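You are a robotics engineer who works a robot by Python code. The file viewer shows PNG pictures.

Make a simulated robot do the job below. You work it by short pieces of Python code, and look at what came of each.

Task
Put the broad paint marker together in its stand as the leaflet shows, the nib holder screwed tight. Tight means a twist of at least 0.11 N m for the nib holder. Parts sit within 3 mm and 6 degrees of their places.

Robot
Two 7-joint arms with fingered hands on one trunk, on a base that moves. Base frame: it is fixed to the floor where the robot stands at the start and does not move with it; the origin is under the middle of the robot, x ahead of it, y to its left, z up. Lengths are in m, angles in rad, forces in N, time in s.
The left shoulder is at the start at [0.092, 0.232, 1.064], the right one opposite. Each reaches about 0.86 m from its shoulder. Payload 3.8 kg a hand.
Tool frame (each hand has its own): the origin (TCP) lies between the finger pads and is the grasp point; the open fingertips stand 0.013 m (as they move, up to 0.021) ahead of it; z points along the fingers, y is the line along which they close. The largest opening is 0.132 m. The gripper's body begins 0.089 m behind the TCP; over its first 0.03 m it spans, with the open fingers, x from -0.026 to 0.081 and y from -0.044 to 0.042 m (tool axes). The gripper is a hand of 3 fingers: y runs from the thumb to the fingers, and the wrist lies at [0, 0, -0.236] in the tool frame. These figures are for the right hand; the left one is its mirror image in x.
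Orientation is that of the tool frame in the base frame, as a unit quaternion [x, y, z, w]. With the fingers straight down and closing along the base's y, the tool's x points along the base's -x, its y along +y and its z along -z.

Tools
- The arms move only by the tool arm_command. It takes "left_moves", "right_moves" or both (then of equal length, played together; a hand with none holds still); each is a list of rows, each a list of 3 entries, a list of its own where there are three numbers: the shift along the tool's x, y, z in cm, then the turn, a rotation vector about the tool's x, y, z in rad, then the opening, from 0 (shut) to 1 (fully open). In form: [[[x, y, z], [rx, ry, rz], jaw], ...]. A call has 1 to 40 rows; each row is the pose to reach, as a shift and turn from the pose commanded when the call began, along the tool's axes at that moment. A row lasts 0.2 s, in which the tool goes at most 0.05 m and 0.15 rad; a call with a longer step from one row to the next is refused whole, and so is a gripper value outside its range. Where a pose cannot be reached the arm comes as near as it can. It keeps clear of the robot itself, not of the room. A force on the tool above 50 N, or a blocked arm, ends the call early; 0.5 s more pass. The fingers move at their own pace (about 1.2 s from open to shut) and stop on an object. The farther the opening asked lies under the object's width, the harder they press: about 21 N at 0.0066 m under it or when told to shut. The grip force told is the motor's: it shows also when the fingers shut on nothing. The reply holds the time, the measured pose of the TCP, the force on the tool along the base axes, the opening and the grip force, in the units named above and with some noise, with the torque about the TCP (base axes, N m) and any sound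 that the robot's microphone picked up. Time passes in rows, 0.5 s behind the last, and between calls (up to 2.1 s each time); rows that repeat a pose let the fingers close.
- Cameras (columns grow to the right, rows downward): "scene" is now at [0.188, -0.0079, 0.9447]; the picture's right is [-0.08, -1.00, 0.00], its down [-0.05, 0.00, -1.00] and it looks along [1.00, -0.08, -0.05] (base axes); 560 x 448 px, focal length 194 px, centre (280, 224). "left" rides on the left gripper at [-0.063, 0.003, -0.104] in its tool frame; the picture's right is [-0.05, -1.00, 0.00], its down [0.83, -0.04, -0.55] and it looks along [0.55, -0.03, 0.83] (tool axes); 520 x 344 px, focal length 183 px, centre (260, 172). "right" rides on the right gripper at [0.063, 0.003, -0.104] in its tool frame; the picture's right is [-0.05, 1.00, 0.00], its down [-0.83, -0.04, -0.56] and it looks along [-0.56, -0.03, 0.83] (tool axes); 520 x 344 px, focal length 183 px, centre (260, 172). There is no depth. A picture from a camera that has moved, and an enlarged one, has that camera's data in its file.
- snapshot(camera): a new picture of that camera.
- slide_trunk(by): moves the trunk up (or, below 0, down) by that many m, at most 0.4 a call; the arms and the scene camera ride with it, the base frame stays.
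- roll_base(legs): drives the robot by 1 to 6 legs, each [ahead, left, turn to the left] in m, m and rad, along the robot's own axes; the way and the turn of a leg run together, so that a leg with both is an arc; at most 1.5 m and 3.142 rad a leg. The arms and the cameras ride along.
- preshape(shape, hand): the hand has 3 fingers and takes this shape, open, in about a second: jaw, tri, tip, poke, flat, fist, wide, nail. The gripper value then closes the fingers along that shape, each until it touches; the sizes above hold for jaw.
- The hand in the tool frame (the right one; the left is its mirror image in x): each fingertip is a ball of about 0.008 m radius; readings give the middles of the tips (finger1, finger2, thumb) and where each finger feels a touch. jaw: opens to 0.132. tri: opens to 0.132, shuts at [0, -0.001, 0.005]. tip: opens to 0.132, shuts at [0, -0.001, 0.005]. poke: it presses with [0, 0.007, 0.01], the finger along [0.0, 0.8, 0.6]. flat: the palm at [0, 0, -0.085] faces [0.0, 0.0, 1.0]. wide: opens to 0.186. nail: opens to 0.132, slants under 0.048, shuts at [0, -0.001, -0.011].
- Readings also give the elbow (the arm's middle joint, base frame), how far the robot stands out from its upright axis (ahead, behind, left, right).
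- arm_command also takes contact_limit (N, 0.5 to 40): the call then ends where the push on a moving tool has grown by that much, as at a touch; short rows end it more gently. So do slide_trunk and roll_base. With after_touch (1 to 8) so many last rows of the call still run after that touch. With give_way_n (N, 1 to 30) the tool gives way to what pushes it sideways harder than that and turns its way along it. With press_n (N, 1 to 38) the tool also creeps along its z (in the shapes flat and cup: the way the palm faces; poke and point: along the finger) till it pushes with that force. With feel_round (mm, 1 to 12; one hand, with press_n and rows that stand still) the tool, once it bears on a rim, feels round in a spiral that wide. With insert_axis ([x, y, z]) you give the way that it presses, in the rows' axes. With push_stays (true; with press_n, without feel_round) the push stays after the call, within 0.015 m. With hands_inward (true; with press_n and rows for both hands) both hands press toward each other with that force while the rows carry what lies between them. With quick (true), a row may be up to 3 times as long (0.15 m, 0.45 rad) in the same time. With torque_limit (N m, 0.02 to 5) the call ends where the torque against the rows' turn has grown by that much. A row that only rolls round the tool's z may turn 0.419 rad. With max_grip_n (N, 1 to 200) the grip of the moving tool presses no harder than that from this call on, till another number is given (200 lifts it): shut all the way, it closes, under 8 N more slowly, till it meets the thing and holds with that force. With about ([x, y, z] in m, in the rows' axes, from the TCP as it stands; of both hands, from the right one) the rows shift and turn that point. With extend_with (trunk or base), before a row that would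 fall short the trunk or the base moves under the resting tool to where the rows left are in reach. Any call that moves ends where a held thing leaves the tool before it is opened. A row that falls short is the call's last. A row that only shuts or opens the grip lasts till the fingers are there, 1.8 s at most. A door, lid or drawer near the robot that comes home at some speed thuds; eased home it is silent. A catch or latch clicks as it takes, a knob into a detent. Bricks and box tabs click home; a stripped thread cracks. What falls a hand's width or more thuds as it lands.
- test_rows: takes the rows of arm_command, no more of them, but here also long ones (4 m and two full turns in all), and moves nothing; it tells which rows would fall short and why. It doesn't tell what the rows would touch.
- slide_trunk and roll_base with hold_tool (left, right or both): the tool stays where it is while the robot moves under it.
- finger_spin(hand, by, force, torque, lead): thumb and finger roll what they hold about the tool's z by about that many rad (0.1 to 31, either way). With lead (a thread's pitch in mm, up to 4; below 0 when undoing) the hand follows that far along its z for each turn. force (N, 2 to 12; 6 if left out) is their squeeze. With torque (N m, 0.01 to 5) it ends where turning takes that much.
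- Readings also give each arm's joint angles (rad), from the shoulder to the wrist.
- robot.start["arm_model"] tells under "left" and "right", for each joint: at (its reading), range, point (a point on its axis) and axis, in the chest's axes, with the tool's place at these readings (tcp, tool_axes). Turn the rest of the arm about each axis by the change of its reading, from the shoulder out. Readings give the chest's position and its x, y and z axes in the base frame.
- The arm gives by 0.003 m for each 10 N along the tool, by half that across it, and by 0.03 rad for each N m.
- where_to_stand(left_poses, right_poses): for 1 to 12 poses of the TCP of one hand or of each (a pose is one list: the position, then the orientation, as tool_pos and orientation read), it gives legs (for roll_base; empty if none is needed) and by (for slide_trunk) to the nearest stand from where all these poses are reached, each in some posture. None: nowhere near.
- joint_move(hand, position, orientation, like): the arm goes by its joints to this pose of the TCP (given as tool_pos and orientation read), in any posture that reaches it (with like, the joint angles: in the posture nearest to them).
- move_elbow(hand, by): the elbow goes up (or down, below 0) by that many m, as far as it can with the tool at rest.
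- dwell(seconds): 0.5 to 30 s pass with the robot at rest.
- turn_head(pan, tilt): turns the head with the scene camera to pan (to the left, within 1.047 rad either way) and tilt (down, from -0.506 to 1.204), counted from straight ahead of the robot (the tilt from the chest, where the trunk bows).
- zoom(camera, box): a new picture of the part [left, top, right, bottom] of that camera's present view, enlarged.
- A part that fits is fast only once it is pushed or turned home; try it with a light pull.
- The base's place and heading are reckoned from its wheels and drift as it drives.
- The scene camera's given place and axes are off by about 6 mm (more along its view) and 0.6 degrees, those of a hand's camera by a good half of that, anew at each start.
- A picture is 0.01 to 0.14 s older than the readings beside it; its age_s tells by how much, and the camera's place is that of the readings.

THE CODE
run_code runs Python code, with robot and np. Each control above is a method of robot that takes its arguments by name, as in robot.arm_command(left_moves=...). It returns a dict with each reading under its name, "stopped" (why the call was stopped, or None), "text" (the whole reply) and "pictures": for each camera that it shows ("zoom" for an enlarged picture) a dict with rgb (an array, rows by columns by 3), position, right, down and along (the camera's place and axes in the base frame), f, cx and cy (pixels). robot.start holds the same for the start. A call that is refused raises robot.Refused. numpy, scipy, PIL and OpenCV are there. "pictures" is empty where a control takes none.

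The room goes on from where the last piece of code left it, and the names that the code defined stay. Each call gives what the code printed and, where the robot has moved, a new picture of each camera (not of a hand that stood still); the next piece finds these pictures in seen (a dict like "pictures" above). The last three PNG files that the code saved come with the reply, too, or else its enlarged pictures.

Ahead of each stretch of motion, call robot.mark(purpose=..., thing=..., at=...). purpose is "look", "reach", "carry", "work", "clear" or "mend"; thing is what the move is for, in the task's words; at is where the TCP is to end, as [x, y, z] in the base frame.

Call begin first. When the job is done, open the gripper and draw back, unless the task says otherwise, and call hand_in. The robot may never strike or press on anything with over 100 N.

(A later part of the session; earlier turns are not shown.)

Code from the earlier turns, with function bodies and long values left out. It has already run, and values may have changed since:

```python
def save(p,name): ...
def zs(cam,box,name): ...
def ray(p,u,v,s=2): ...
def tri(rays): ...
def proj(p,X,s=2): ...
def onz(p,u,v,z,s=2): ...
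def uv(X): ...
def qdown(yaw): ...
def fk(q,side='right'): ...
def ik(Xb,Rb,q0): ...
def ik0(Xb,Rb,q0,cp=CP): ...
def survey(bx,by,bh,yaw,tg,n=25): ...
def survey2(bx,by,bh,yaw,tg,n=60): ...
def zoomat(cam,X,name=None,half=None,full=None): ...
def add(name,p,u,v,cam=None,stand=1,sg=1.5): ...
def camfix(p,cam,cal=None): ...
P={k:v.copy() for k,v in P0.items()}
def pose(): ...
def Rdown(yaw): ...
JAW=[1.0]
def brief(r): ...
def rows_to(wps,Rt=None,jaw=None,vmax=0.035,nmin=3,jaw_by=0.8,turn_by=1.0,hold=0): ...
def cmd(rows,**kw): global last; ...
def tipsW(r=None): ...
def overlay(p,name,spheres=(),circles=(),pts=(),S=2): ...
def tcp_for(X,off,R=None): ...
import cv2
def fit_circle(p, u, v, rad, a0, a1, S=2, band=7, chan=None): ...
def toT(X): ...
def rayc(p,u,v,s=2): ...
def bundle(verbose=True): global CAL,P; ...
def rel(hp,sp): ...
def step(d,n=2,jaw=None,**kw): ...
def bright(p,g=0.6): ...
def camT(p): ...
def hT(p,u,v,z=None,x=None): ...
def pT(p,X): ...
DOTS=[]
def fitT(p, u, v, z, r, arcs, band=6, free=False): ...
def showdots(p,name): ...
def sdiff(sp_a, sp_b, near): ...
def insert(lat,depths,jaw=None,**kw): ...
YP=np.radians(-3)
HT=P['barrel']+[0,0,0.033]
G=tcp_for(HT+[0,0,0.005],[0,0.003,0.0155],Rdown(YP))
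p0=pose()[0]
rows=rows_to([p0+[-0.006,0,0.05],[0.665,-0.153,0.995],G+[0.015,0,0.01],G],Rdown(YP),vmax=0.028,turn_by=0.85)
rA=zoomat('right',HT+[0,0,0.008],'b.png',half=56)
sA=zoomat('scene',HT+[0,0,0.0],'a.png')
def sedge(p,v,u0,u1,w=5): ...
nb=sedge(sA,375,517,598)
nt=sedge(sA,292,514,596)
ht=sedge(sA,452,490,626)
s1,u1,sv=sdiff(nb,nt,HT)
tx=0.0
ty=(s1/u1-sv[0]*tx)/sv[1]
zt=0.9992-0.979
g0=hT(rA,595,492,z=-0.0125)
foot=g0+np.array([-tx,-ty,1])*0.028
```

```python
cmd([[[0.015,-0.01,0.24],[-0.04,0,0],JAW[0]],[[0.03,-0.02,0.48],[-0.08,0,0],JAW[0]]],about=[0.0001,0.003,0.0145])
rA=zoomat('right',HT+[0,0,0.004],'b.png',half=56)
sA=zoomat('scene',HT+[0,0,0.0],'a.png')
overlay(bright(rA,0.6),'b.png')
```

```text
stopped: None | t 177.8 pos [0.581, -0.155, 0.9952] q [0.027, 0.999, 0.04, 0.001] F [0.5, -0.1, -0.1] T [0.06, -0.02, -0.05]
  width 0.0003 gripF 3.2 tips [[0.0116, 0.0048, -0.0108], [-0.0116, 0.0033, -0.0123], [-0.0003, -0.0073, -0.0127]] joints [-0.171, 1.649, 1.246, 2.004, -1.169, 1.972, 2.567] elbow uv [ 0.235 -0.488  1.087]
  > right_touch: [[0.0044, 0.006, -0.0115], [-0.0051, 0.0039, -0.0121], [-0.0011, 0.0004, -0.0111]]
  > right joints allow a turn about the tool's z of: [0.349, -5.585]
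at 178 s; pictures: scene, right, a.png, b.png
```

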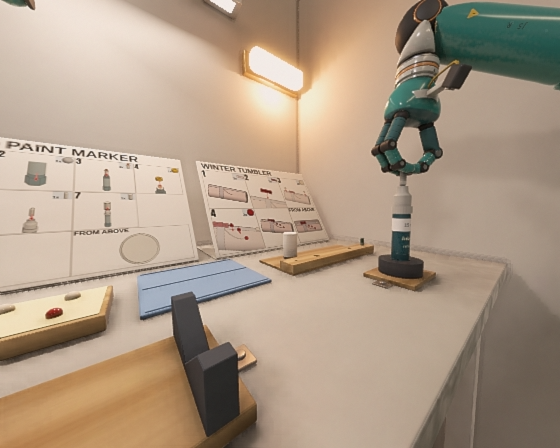

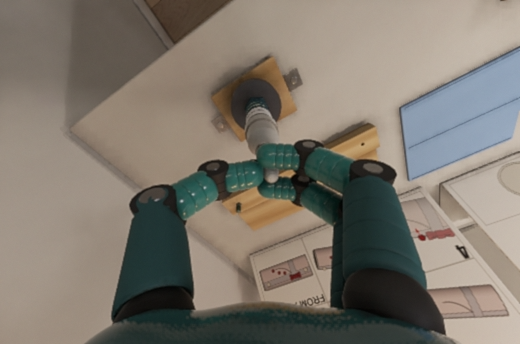

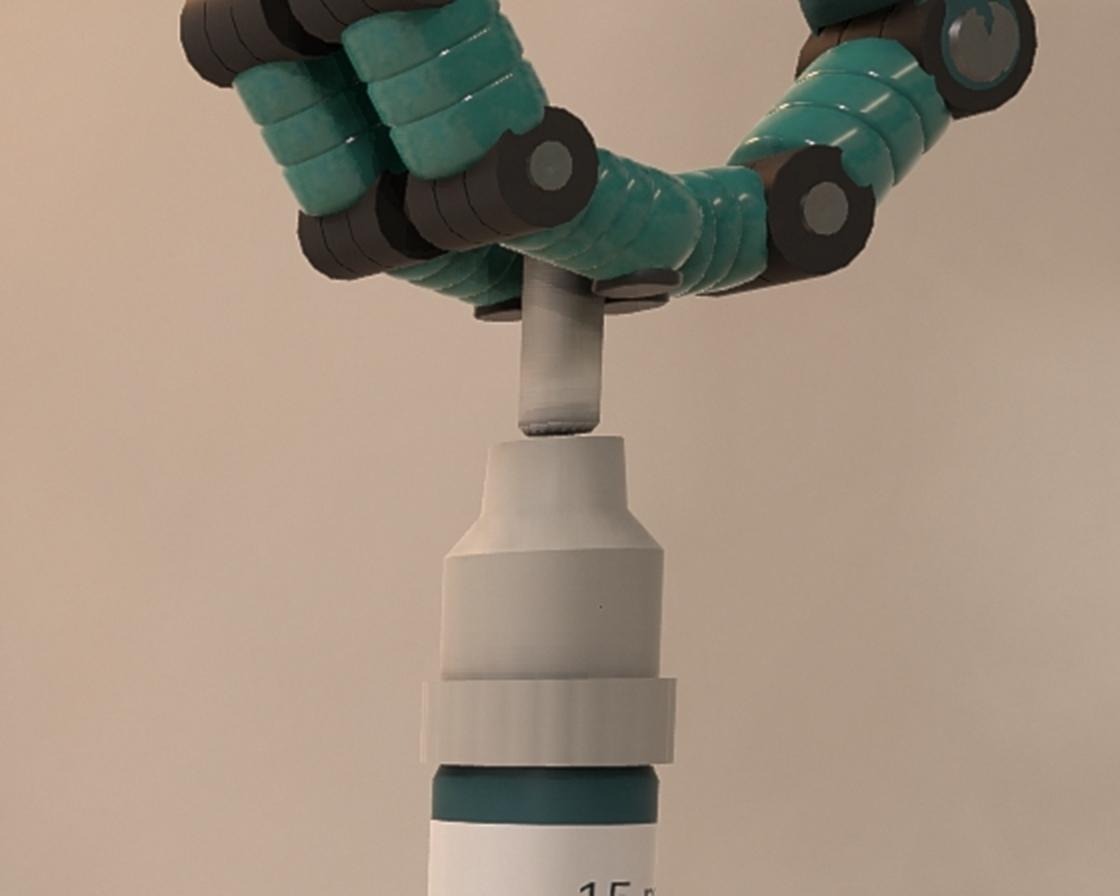

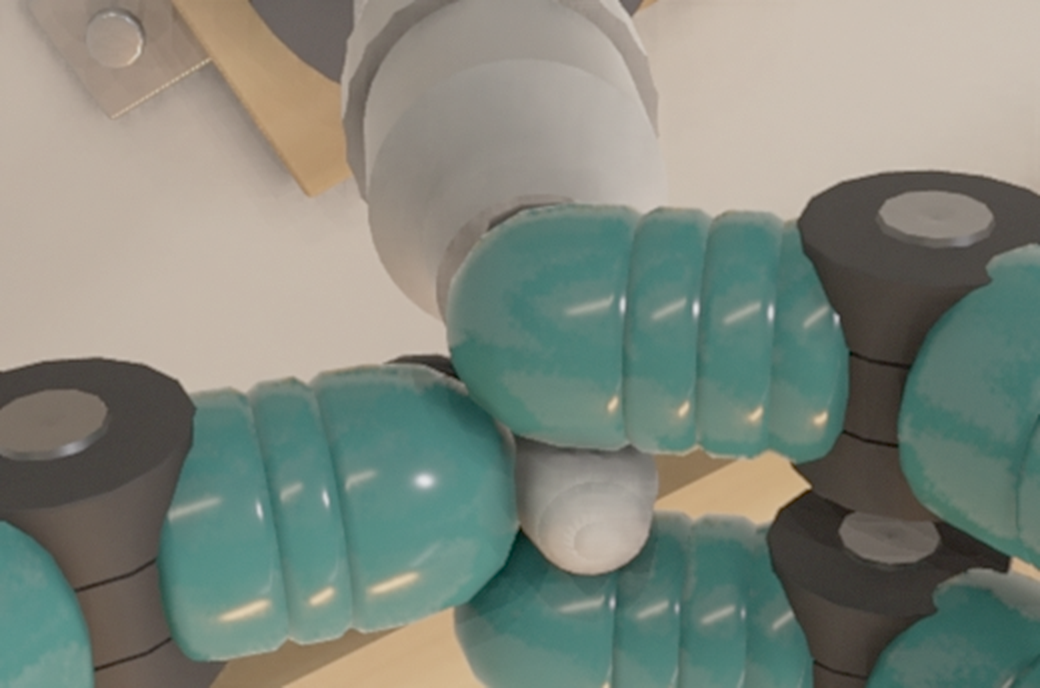

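```python
nb=sedge(sA,408,519,600);nt=sedge(sA,330,521,603);ht=sedge(sA,452,489,625);print(nb,nt,ht)
s1,u1,sv=sdiff(nb,nt,HT);s2,u2,_=sdiff(nb,ht,HT)
dn=pose()[1].inv().apply([0,0,-1]);print(dn)
g0=hT(rA,585,482,z=-0.0125);foot=g0+dn*0.0277;print('foot',foot)
h1=fitT(rA,531,285,0.0152,0.0082,[(-110,15)])
h3=fitT(rA,516,193,0.0152+0.0167,0.0136,[(-135,-80),(-50,50),(80,95)]);print(h3-dn*0.0167);DOTS.clear()
```

```text
(np.float64(559.2879667114466), 408) (np.float64(562.6398034356534), 330) (np.float64(556.0020280666649), 452)
  scene: side 0.05 up 11.04  side dir in tool [ 0.674 -0.736 -0.059]
  scene: side -0.20 up -6.24  side dir in tool [ 0.674 -0.736 -0.059]
[-0.0002 -0.0799  0.9968]
foot [0.0002 0.0032 0.0151]
  fit [-0.1282  2.7258 15.2   ] r 8.2 rms 0.192
  fit [ 0.2352  1.1716 31.9   ] r 13.6 rms 0.338
[0.0002 0.0025 0.0153]
at 178 s; pictures: none, as the robot has not moved
```

```python
robot.mark(purpose='work',thing='white nib of the paint marker',at=[0.581,-0.155,0.975])
insert([-0.3,-0.15],[1,2.5,5,8,11,14,16.5,18.5,20,21.5],contact_limit=5)
rA=zoomat('right',HT+[0,0,0.0],'b.png',half=56)
sA=zoomat('scene',HT+[0,0,0.0],'a.png')
overlay(bright(rA,0.6),'b.png')
```

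```text
stopped: None | t 180.1 pos [0.5813, -0.155, 0.9731] q [0.027, 0.999, 0.039, 0.001] F [0.2, 0.5, 1.9] T [0.03, 0.02, -0.03]
  width 0.0003 gripF 3.0 tips [[0.0116, 0.0048, -0.0108], [-0.0116, 0.0033, -0.0123], [-0.0003, -0.0073, -0.0127]] joints [-0.185, 1.62, 1.208, 2.04, -1.203, 1.932, 2.557] elbow uv [ 0.227 -0.489  1.077]
  > right_touch: [[0.0049, 0.0045, -0.0114], [-0.0051, 0.0044, -0.0113], [-0.0015, -0.0005, -0.0125]]
  > right joints allow a turn about the tool's z of: [0.349, -5.585]
  > heard: snap
at 180 s; pictures: scene, right, a.png, b.png
```

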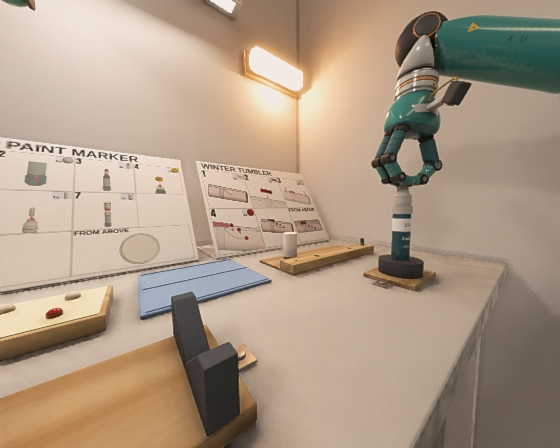

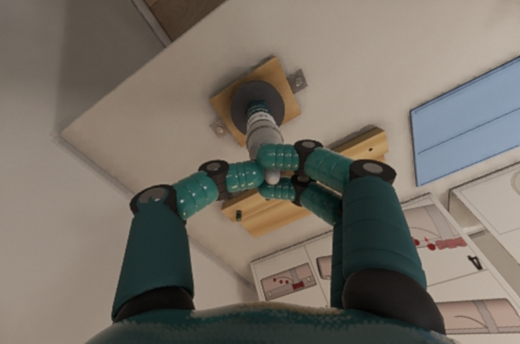

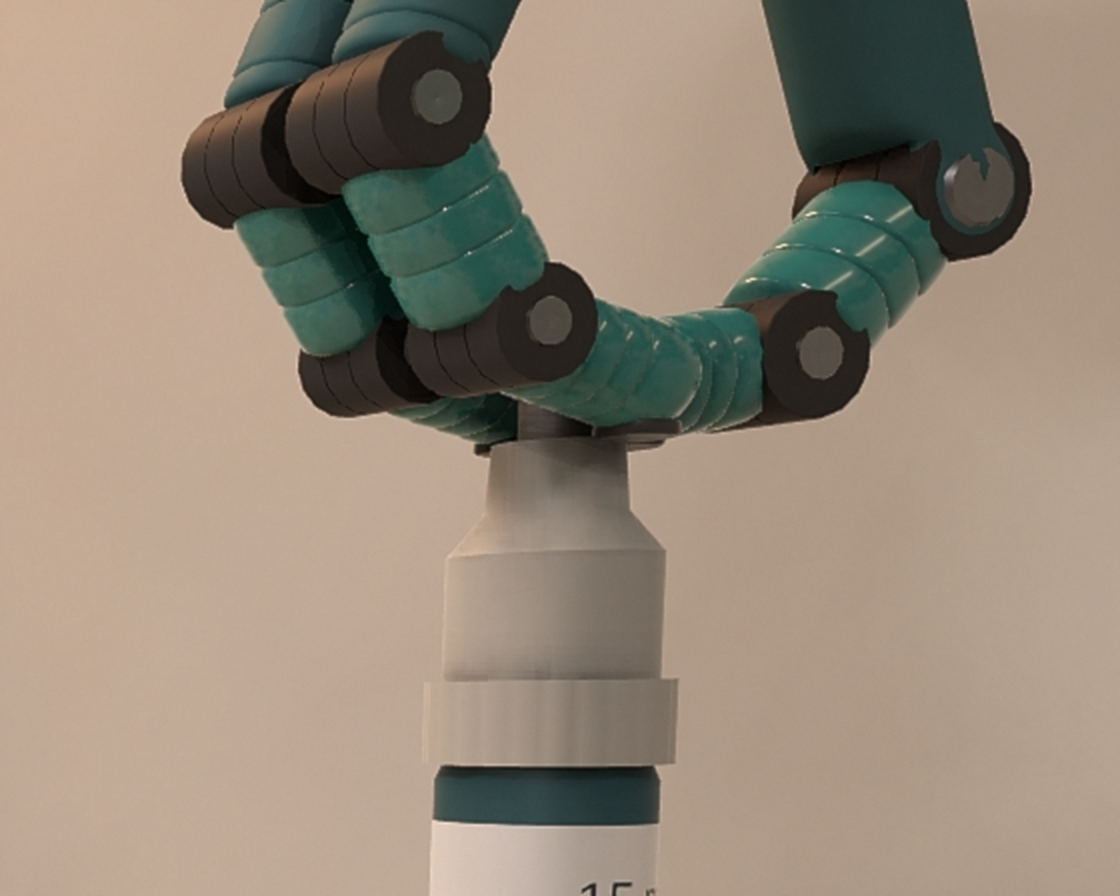

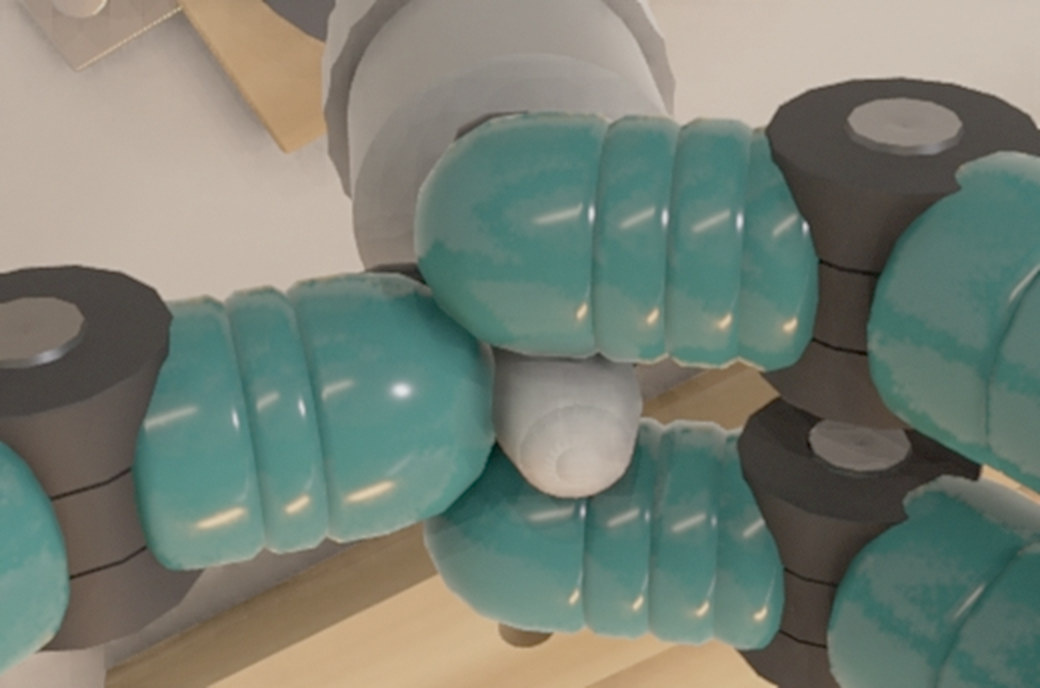

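```python
robot.mark(purpose='clear',thing='white nib of the paint marker',at=[0.581,-0.155,1.005])
cmd([[[0,0,0.0],[0,0,0],0.03/0.132]])
YC=np.radians(15)
G=tcp_for(P['cap'],[0,0.001,0],Rdown(YC));G[2]=0.850
p0=pose()[0]
rows=rows_to([p0+[0,0,0.018],p0+[0.004,0.005,0.033],p0+[0.04,0.045,0.03],[0.70,-0.02,0.955],G+[-0.002,-0.002,0.055],G],Rdown(YC),jaw=0.044/0.132,vmax=0.032,jaw_by=0.3,turn_by=0.7)
print(len(rows),robot.test_rows(right_moves=rows)['text'])
rA=zoomat('right',HT+[0,0,0.005],'b.png',half=56)
sA=zoomat('scene',HT+[0,0,0.0],'a.png')
```

```text
stopped: None | t 181.4 pos [0.5813, -0.155, 0.9726] q [0.027, 0.999, 0.039, 0.001] F [-0.1, -0.8, 0.8] T [0.01, -0.02, 0.01]
  width 0.033 gripF 0.0 tips [[0.0122, 0.024, -0.0112], [-0.0122, 0.0244, -0.0114], [0.0001, -0.0249, -0.013]] joints [-0.185, 1.618, 1.206, 2.042, -1.203, 1.93, 2.557] elbow uv [ 0.227 -0.489  1.077]
  > right_mean force: [-0.07, -0.32, 0.92]
  > right joints allow a turn about the tool's z of: [0.349, -5.585]
16 every row is in reach
right fingertips at the last pose, as now bent (base frame): [[0.707, 0.029, 0.863], [0.73, 0.036, 0.863], [0.731, -0.014, 0.863]]
at 182 s; pictures: scene, right, b.png, a.png
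```

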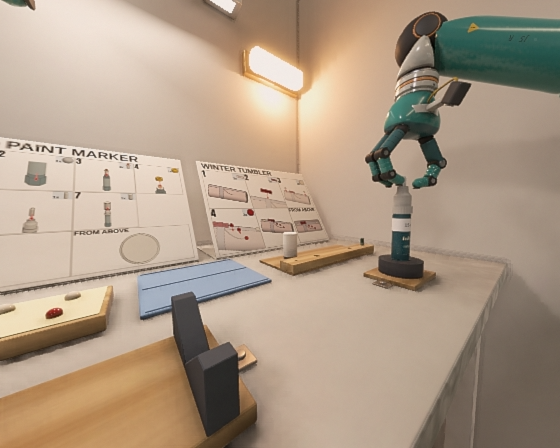

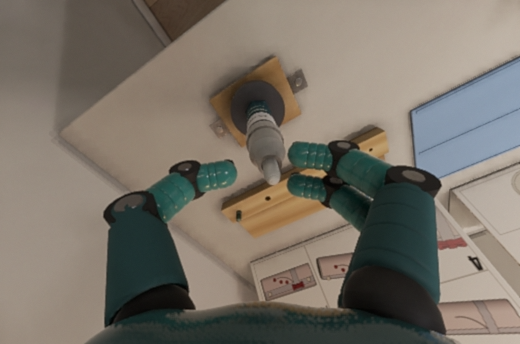

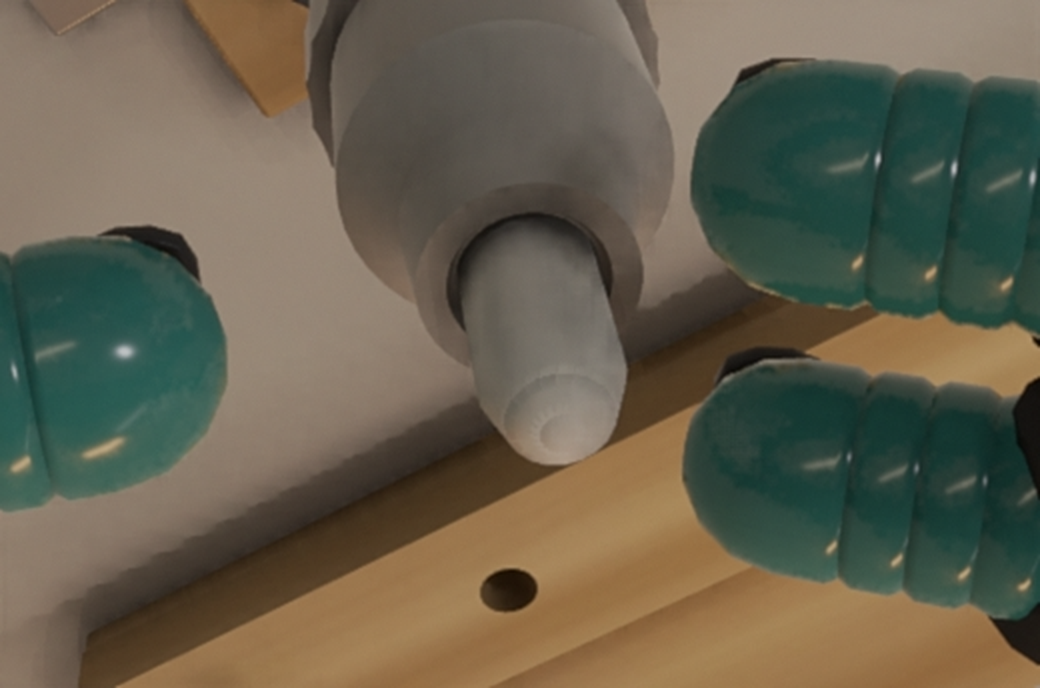

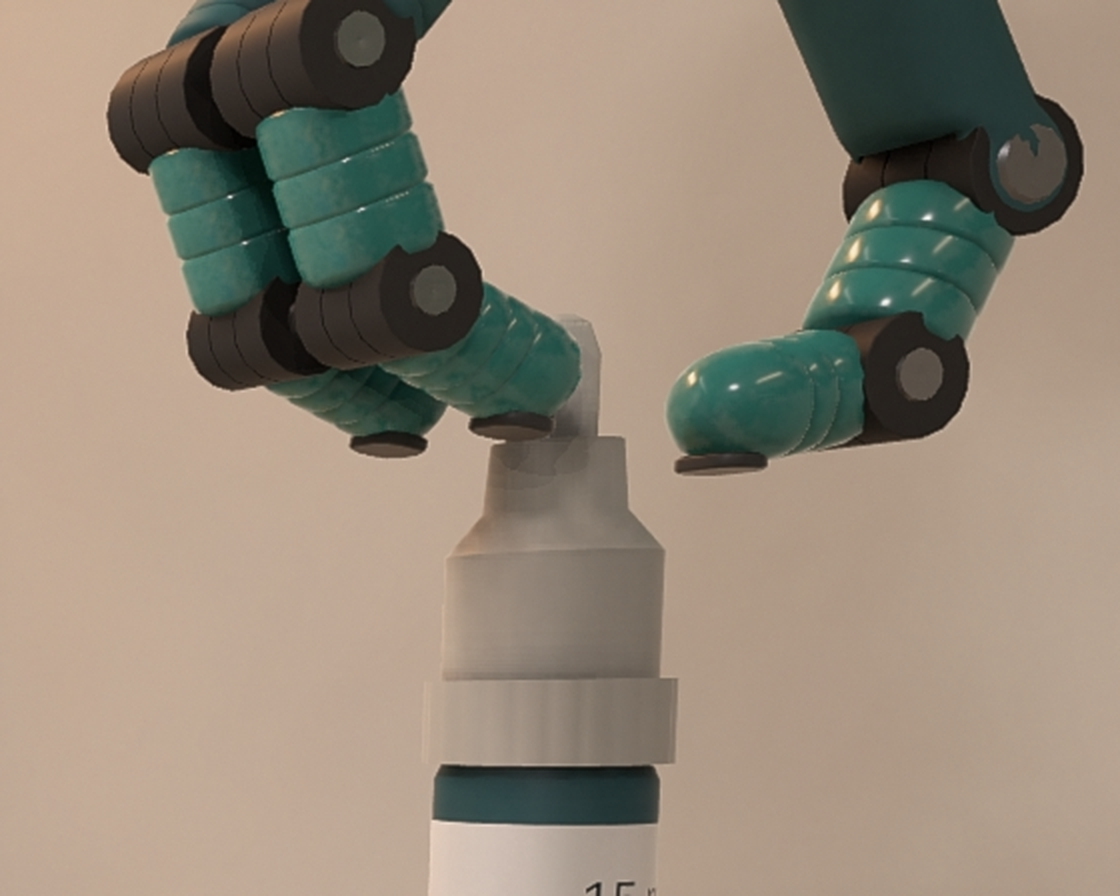

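```python
robot.mark(purpose='reach',thing='cap of the paint marker',at=[float(x) for x in G])
cmd(rows)
print(toT(P['cap']))
rA=zoomat('right',P['cap']+[0,0,-0.02],'b.png',half=80)
sA=zoomat('scene',P['cap']+[0,0,-0.02],'a.png')
```

```text
stopped: None | t 185.2 pos [0.7267, 0.0078, 0.8506] q [-0.131, 0.991, 0.001, 0.001] F [0.1, -0.2, -0.2] T [0.04, 0.03, -0.01]
  width 0.0413 gripF 0.0 tips [[0.0123, 0.0299, -0.011], [-0.0122, 0.0304, -0.0101], [-0.0002, -0.0311, -0.012]] joints [-0.637, 2.395, 1.004, 1.569, -1.121, 1.251, 2.208] elbow uv [ 0.415 -0.383  1.167]
  > right joints allow a turn about the tool's z of: [0.873, -5.236]
[ 0.0005  0.0017 -0.0368]
at 185 s; pictures: scene, right, b.png, a.png
```

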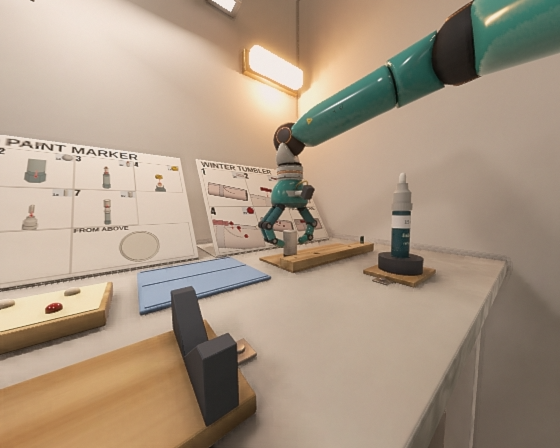

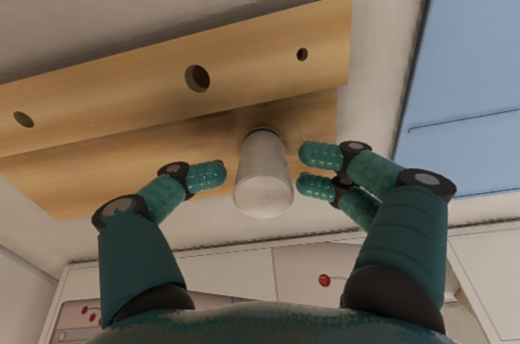

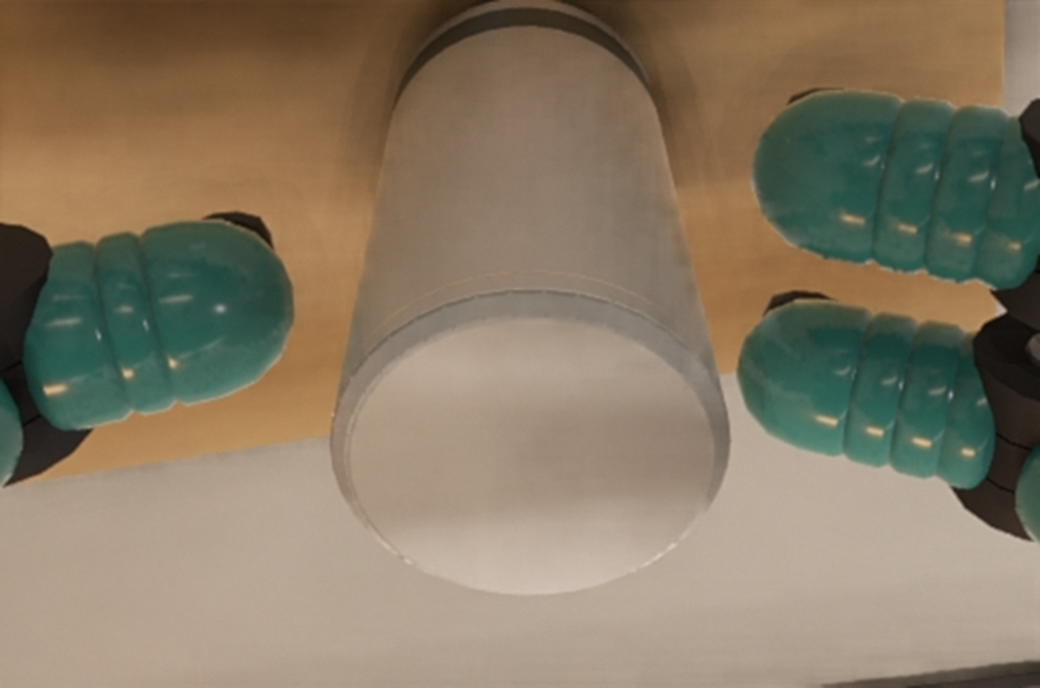

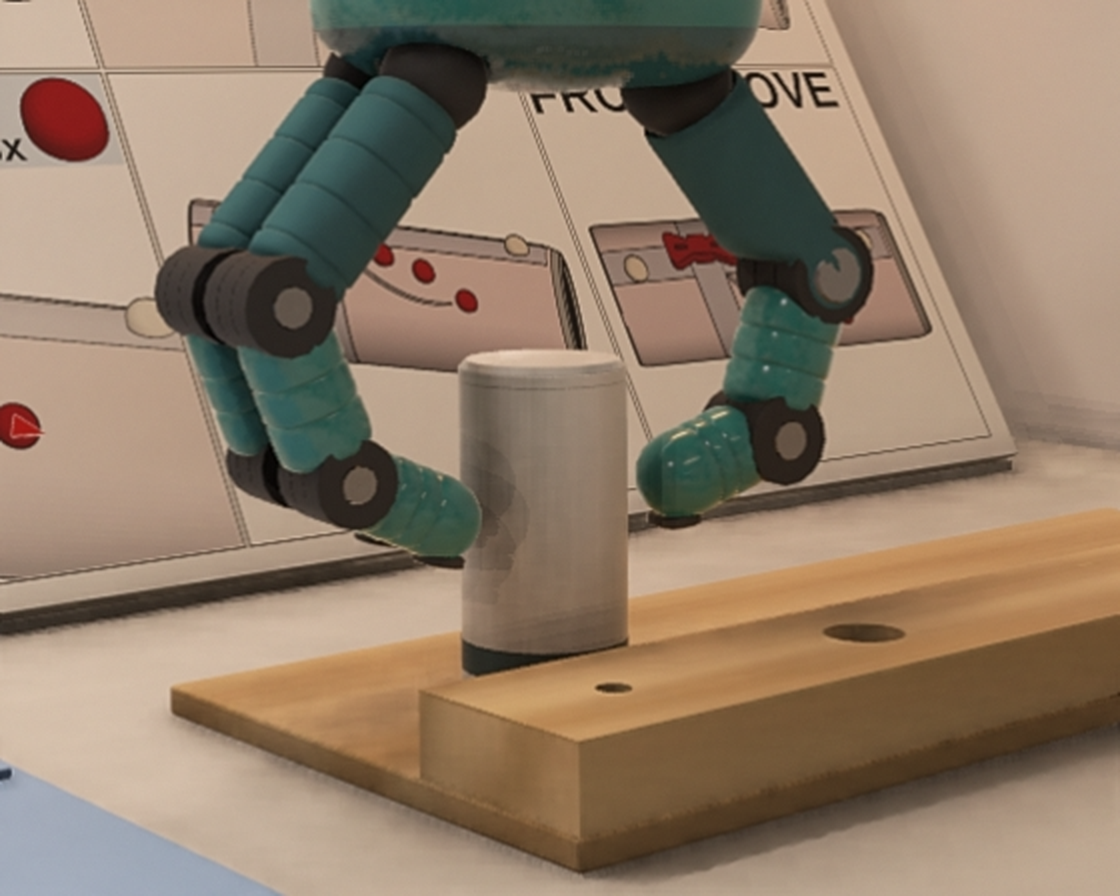

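```python
cc=fitT(rA,531,438,-0.0353,0.016,[(-110,110)],free=True);DOTS.clear()
off=(cc[:2]-[0,0.0005])*100;print(off)
d_=[float(off[0]*0.8),float(off[1]*0.8),0.0]
cmd([[d_,[0,0,0],0.04/0.132],[d_,[0,0,0],0.0]],max_grip_n=7)
rA=zoomat('right',P['cap']+[0,0,-0.02],'b.png',half=80)
sA=zoomat('scene',P['cap']+[0,0,-0.02],'a.png')
```

```text
fit [  2.1726   0.5612 -35.3   ] r 15.93 rms 0.242
[0.2173 0.0061]
stopped: None | t 186.6 pos [0.7233, 0.0099, 0.8513] q [-0.131, 0.991, 0.001, 0.001] F [0.2, 0.7, 0.1] T [-0.02, -0.04, -0.01]
  width 0.024 gripF 3.7 tips [[0.0116, 0.0175, -0.0109], [-0.0115, 0.0202, -0.0111], [-0.0002, -0.024, -0.0119]] joints [-0.634, 2.393, 1.002, 1.578, -1.122, 1.251, 2.215] elbow uv [ 0.414 -0.382  1.168]
  > right_touch: [[0.008, 0.0111, -0.0112], [-0.0069, 0.0131, -0.0112], [0.0, -0.0153, -0.011]]
  > right joints allow a turn about the tool's z of: [0.873, -5.236]
at 187 s; pictures: scene, right, b.png, a.png
```

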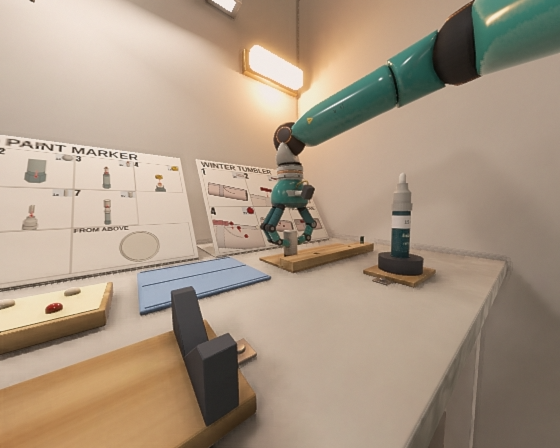

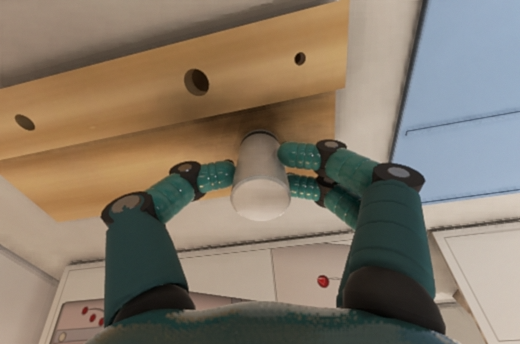

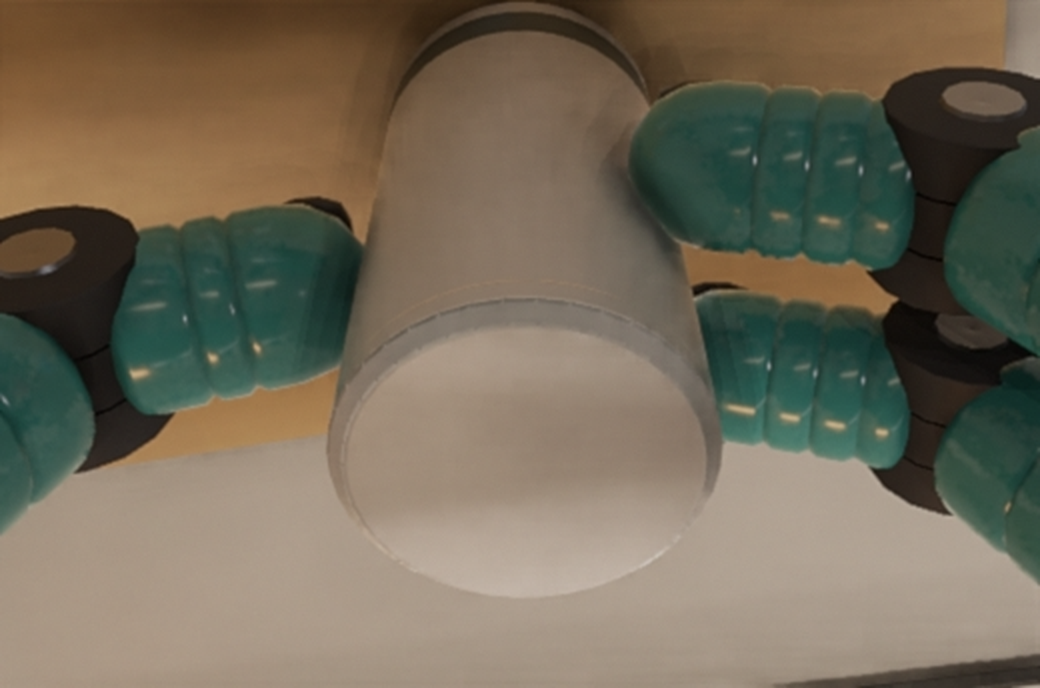

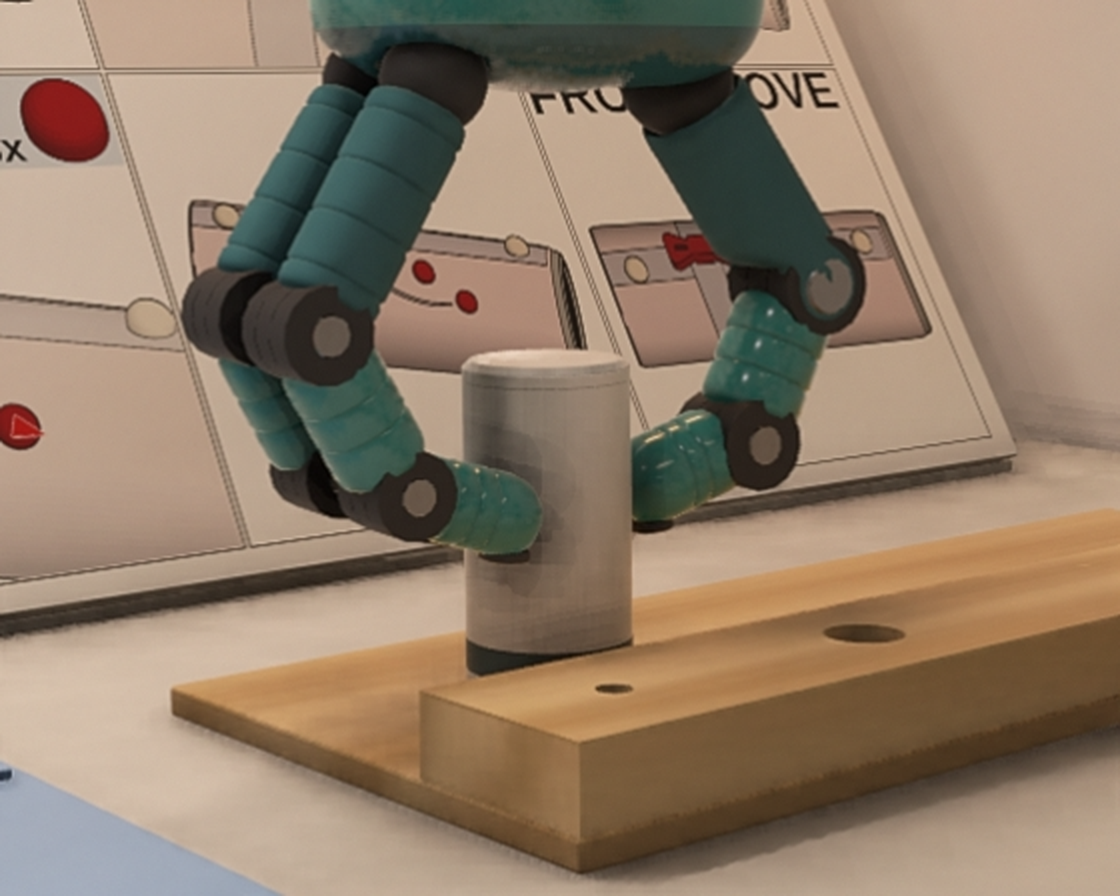

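```python
NT=P['barrel']+[0,0,0.0505]
G=tcp_for(NT+[0,0,0.006],[0,0.0,0.028],Rdown(YC));print(G)
robot.mark(purpose='carry',thing='cap of the paint marker',at=[float(x) for x in G])
p0=pose()[0]
rows=rows_to([p0+[0,0,0.03],p0+[-0.008,-0.008,0.08],[0.655,-0.07,1.015],G+[0.016,0.018,0.006],G],Rdown(YC),vmax=0.03)
t=robot.test_rows(right_moves=rows)['text'];print(len(rows),t)
if t.startswith('every'):
    cmd(rows,max_grip_n=12)
    rA=zoomat('right',NT+[0,0,0.022],'b.png',half=100)
    sA=zoomat('scene',NT+[0,0,0.0],'a.png')
```

```text
[ 0.5812 -0.1506  1.0305]
17 every row is in reach
right fingertips at the last pose, as now bent (base frame): [[0.566, -0.139, 1.042], [0.589, -0.13, 1.042], [0.588, -0.176, 1.043]]
stopped: None | t 190.7 pos [0.5819, -0.1531, 1.0303] q [-0.131, 0.991, 0.0, -0.002] F [-0.3, -0.8, -0.2] T [0.03, -0.01, 0.0]
  width 0.0223 gripF 8.2 tips [[0.0124, 0.0183, -0.0109], [-0.0117, 0.019, -0.0105], [-0.0001, -0.022, -0.0115]] joints [-0.562, 1.766, 1.644, 1.929, -1.129, 2.011, 2.255] elbow uv [ 0.246 -0.482  1.13 ]
  > right_touch: [[0.0065, 0.0129, -0.0063], [-0.0069, 0.0141, -0.0072], [-0.0005, -0.0153, -0.011]]
  > right joints allow a turn about the tool's z of: [0.698, -5.236]
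at 191 s; pictures: scene, right, b.png, a.png
```

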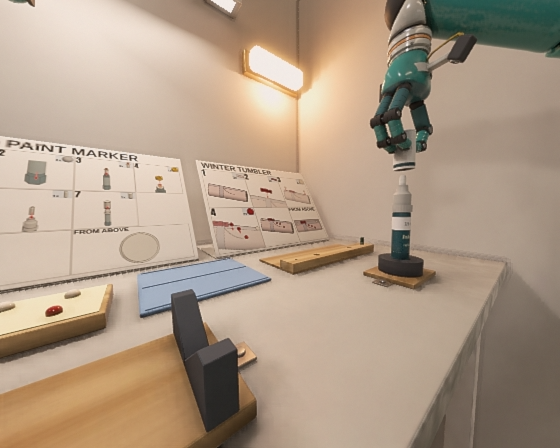

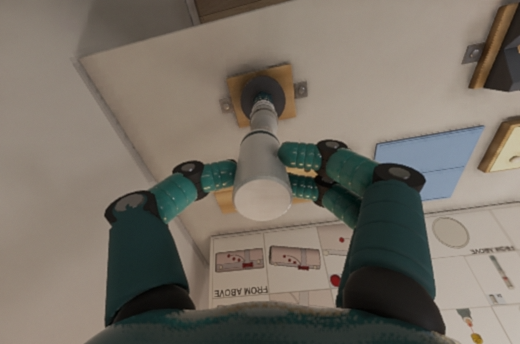

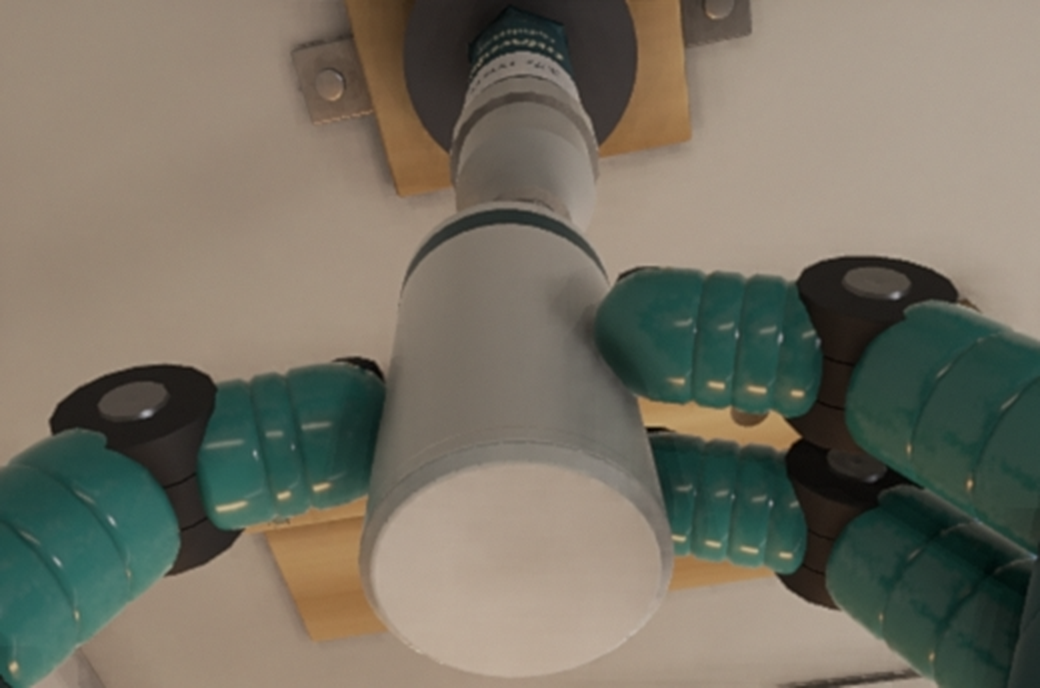

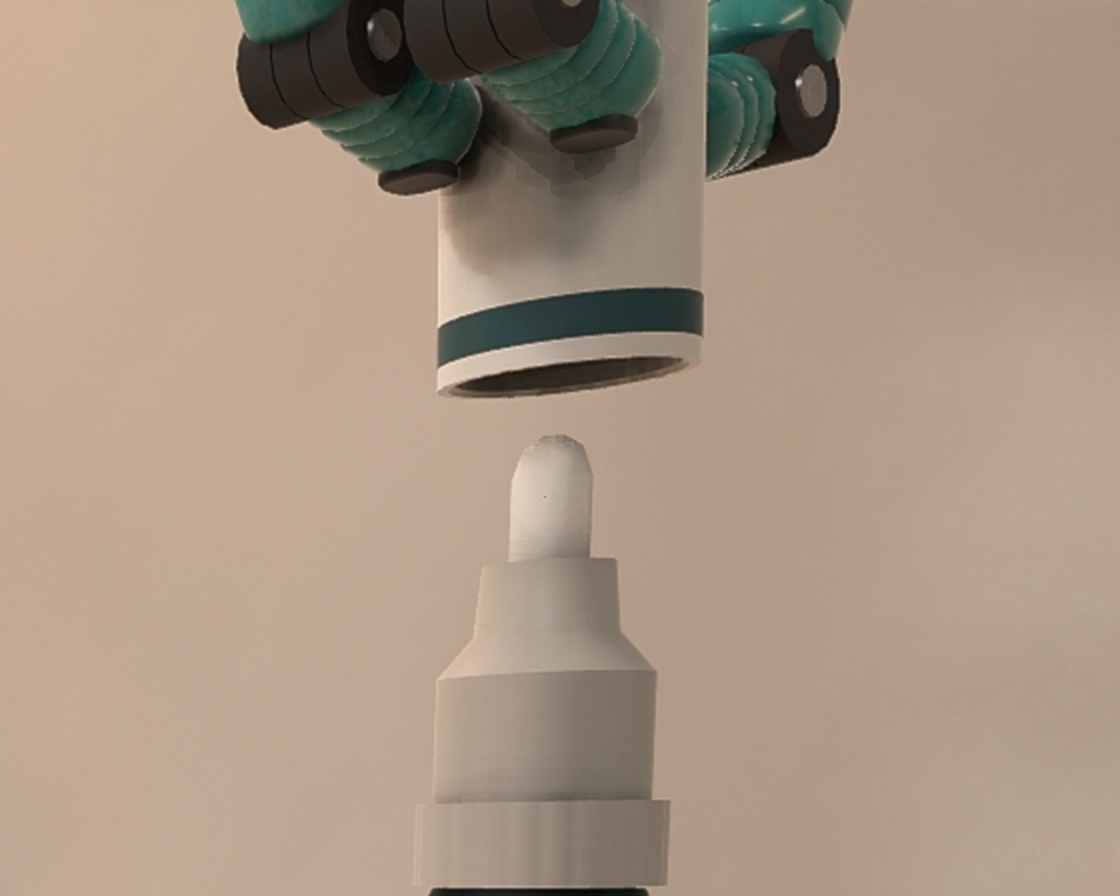

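```python
cb_=sedge(sA,345,437,703);ct_=sedge(sA,215,439,705);hb=sedge(sA,730,434,655);print(cb_,ct_,hb)
s1,u1,sv=sdiff(cb_,ct_,NT);s2,u2,_=sdiff((cb_[0]-0.4,376),hb,NT);sdiff((cb_[0]-0.4,376),(543,802),NT)
dn=pose()[1].inv().apply([0,0,-1]);print(dn)
k1=fitT(rA,516,560,-0.0348,0.0159,[(-110,110)],free=True)
k2=fitT(rA,506,305,0.0165,0.016,[(-70,70)])
k2b=fitT(rA,506,305,0.0165,0.016,[(-70,70)],free=True)
h4=fitT(rA,525,160,0.0863,0.0154,[(-100,100)])
showdots(rA,'b.png')
```

```text
(np.float64(569.2090324163437), 345) (np.float64(570.4492253512144), 215) (np.float64(544.1661523170769), 730)
  scene: side -0.44 up 18.12  side dir in tool [ 0.87  -0.493  0.003]
  scene: side -1.39 up -50.04  side dir in tool [ 0.87  -0.493  0.003]
  scene: side -1.20 up -60.41  side dir in tool [ 0.87  -0.493  0.003]
[-0.004  -0.0005  1.    ]
  fit [ -0.3522  -0.0568 -34.8   ] r 15.86 rms 0.343
  fit [ 0.8449 -1.2117 16.5   ] r 16.0 rms 0.18
  fit [ 1.5989 -1.2713 16.5   ] r 15.35 rms 0.044
  fit [ 2.302   2.0298 86.3   ] r 15.4 rms 0.494
at 191 s; pictures: b.png
```

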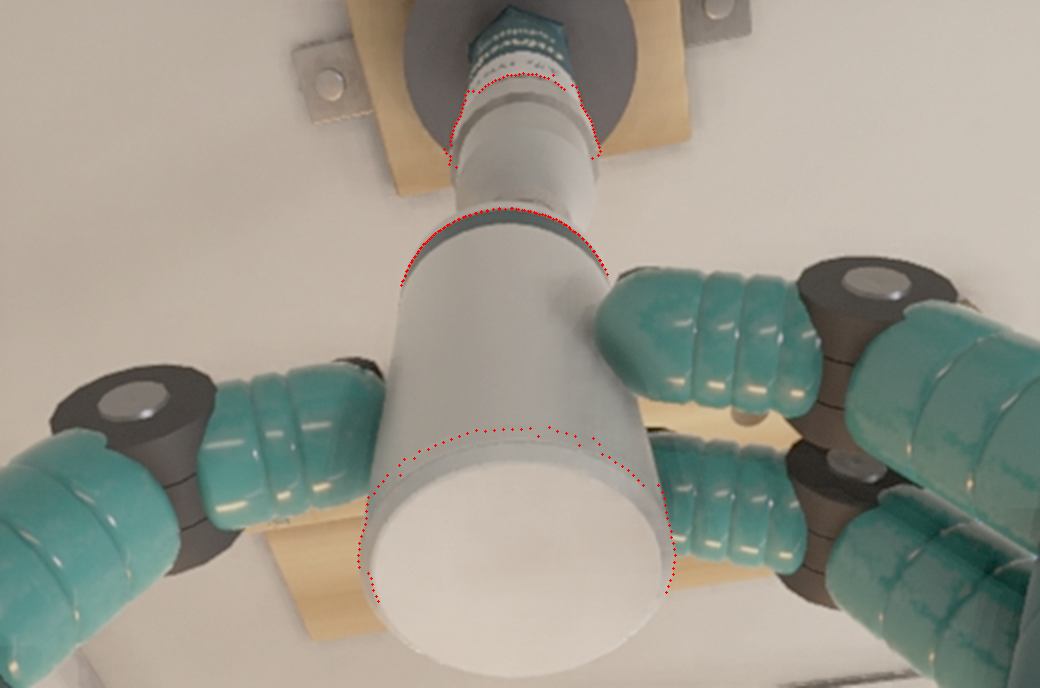

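```python
rows=[]
for f_,z in [(0.5,0.25),(1,0.8),(1,1.8),(1,2.8),(1,3.5),(1,3.8)]:
    rows.append([[0.04*f_+float(dn[0])*z,0.34*f_+float(dn[1])*z,z],[-0.02*f_,-0.013*f_,0],0.0])
cmd(rows,about=[0.001,-0.0014,0.026])
rA=zoomat('right',HT+[0,0,0.005],'b.png',half=100)
sA=zoomat('scene',HT+[0,0,-0.01],'a.png')
```

```text
stopped: None | t 192.3 pos [0.5802, -0.1508, 0.9934] q [-0.131, 0.991, 0.013, 0.002] F [-0.1, -0.1, 0.7] T [0.0, 0.03, 0.01]
  width 0.0223 gripF 8.2 tips [[0.0124, 0.0183, -0.0109], [-0.0117, 0.019, -0.0105], [-0.0001, -0.022, -0.0115]] joints [-0.581, 1.707, 1.562, 2.011, -1.161, 1.892, 2.239] elbow uv [ 0.23  -0.482  1.118]
  > right_touch: [[0.0076, 0.0121, -0.007], [-0.0071, 0.0139, -0.0065], [0.0008, -0.0168, -0.0112]]
  > right joints allow a turn about the tool's z of: [0.698, -5.236]
at 192 s; pictures: scene, right, b.png, a.png
```

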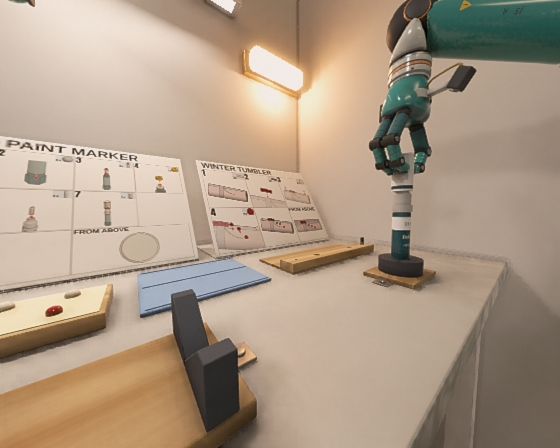

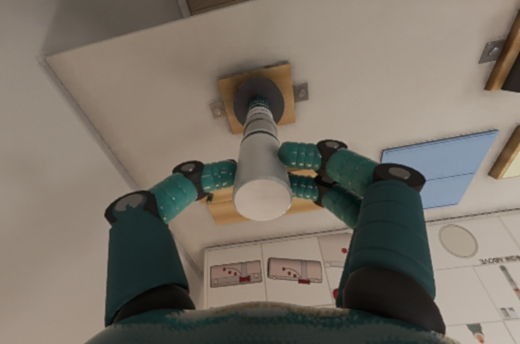

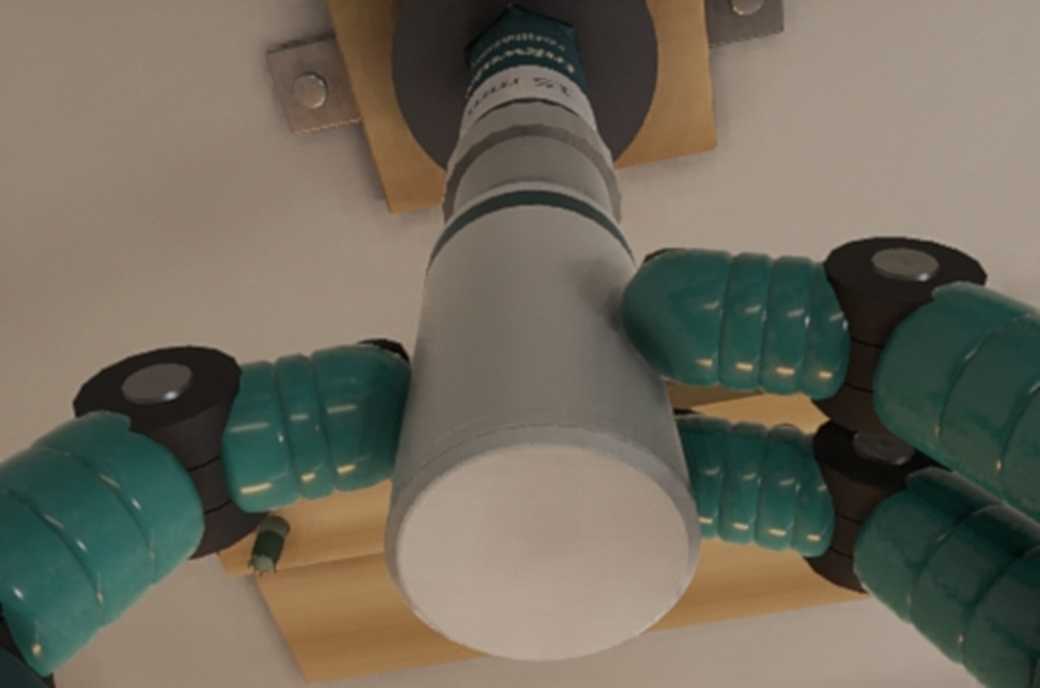

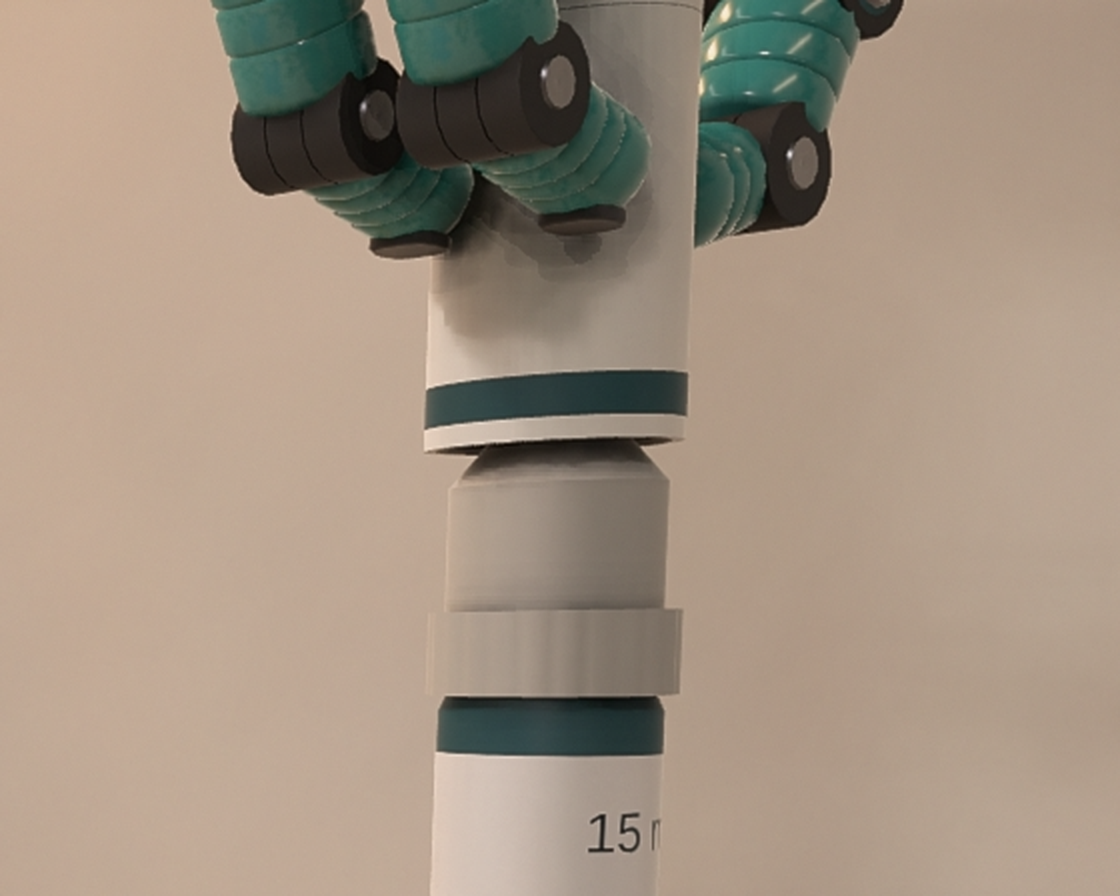

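```python
robot.mark(purpose='work',thing='cap of the paint marker',at=[0.58,-0.151,0.969])
insert([0.55,-0.1],[2,5,8,12,16,19,21.5,23.5,25,26],contact_limit=10)
rA=zoomat('right',HT+[0,0,-0.005],'b.png',half=100)
sA=zoomat('scene',HT+[0,0,-0.01],'a.png')
```

```text
stopped: None | t 194.8 pos [0.5801, -0.1504, 0.9693] q [-0.132, 0.991, 0.014, 0.004] F [-1.2, 1.4, 7.9] T [0.01, 0.03, 0.01]
  width 0.0235 gripF 11.6 tips [[0.0127, 0.0168, -0.0114], [-0.0117, 0.019, -0.0105], [-0.0001, -0.0228, -0.0118]] joints [-0.595, 1.677, 1.506, 2.059, -1.194, 1.822, 2.232] elbow uv [ 0.222 -0.483  1.113]
  > right_touch: [[0.0071, 0.0125, -0.0058], [-0.0071, 0.0132, -0.0058], [-0.0015, -0.0158, -0.0113]]
  > right joints allow a turn about the tool's z of: [0.698, -5.236]
at 195 s; pictures: scene, right, b.png, a.png
```

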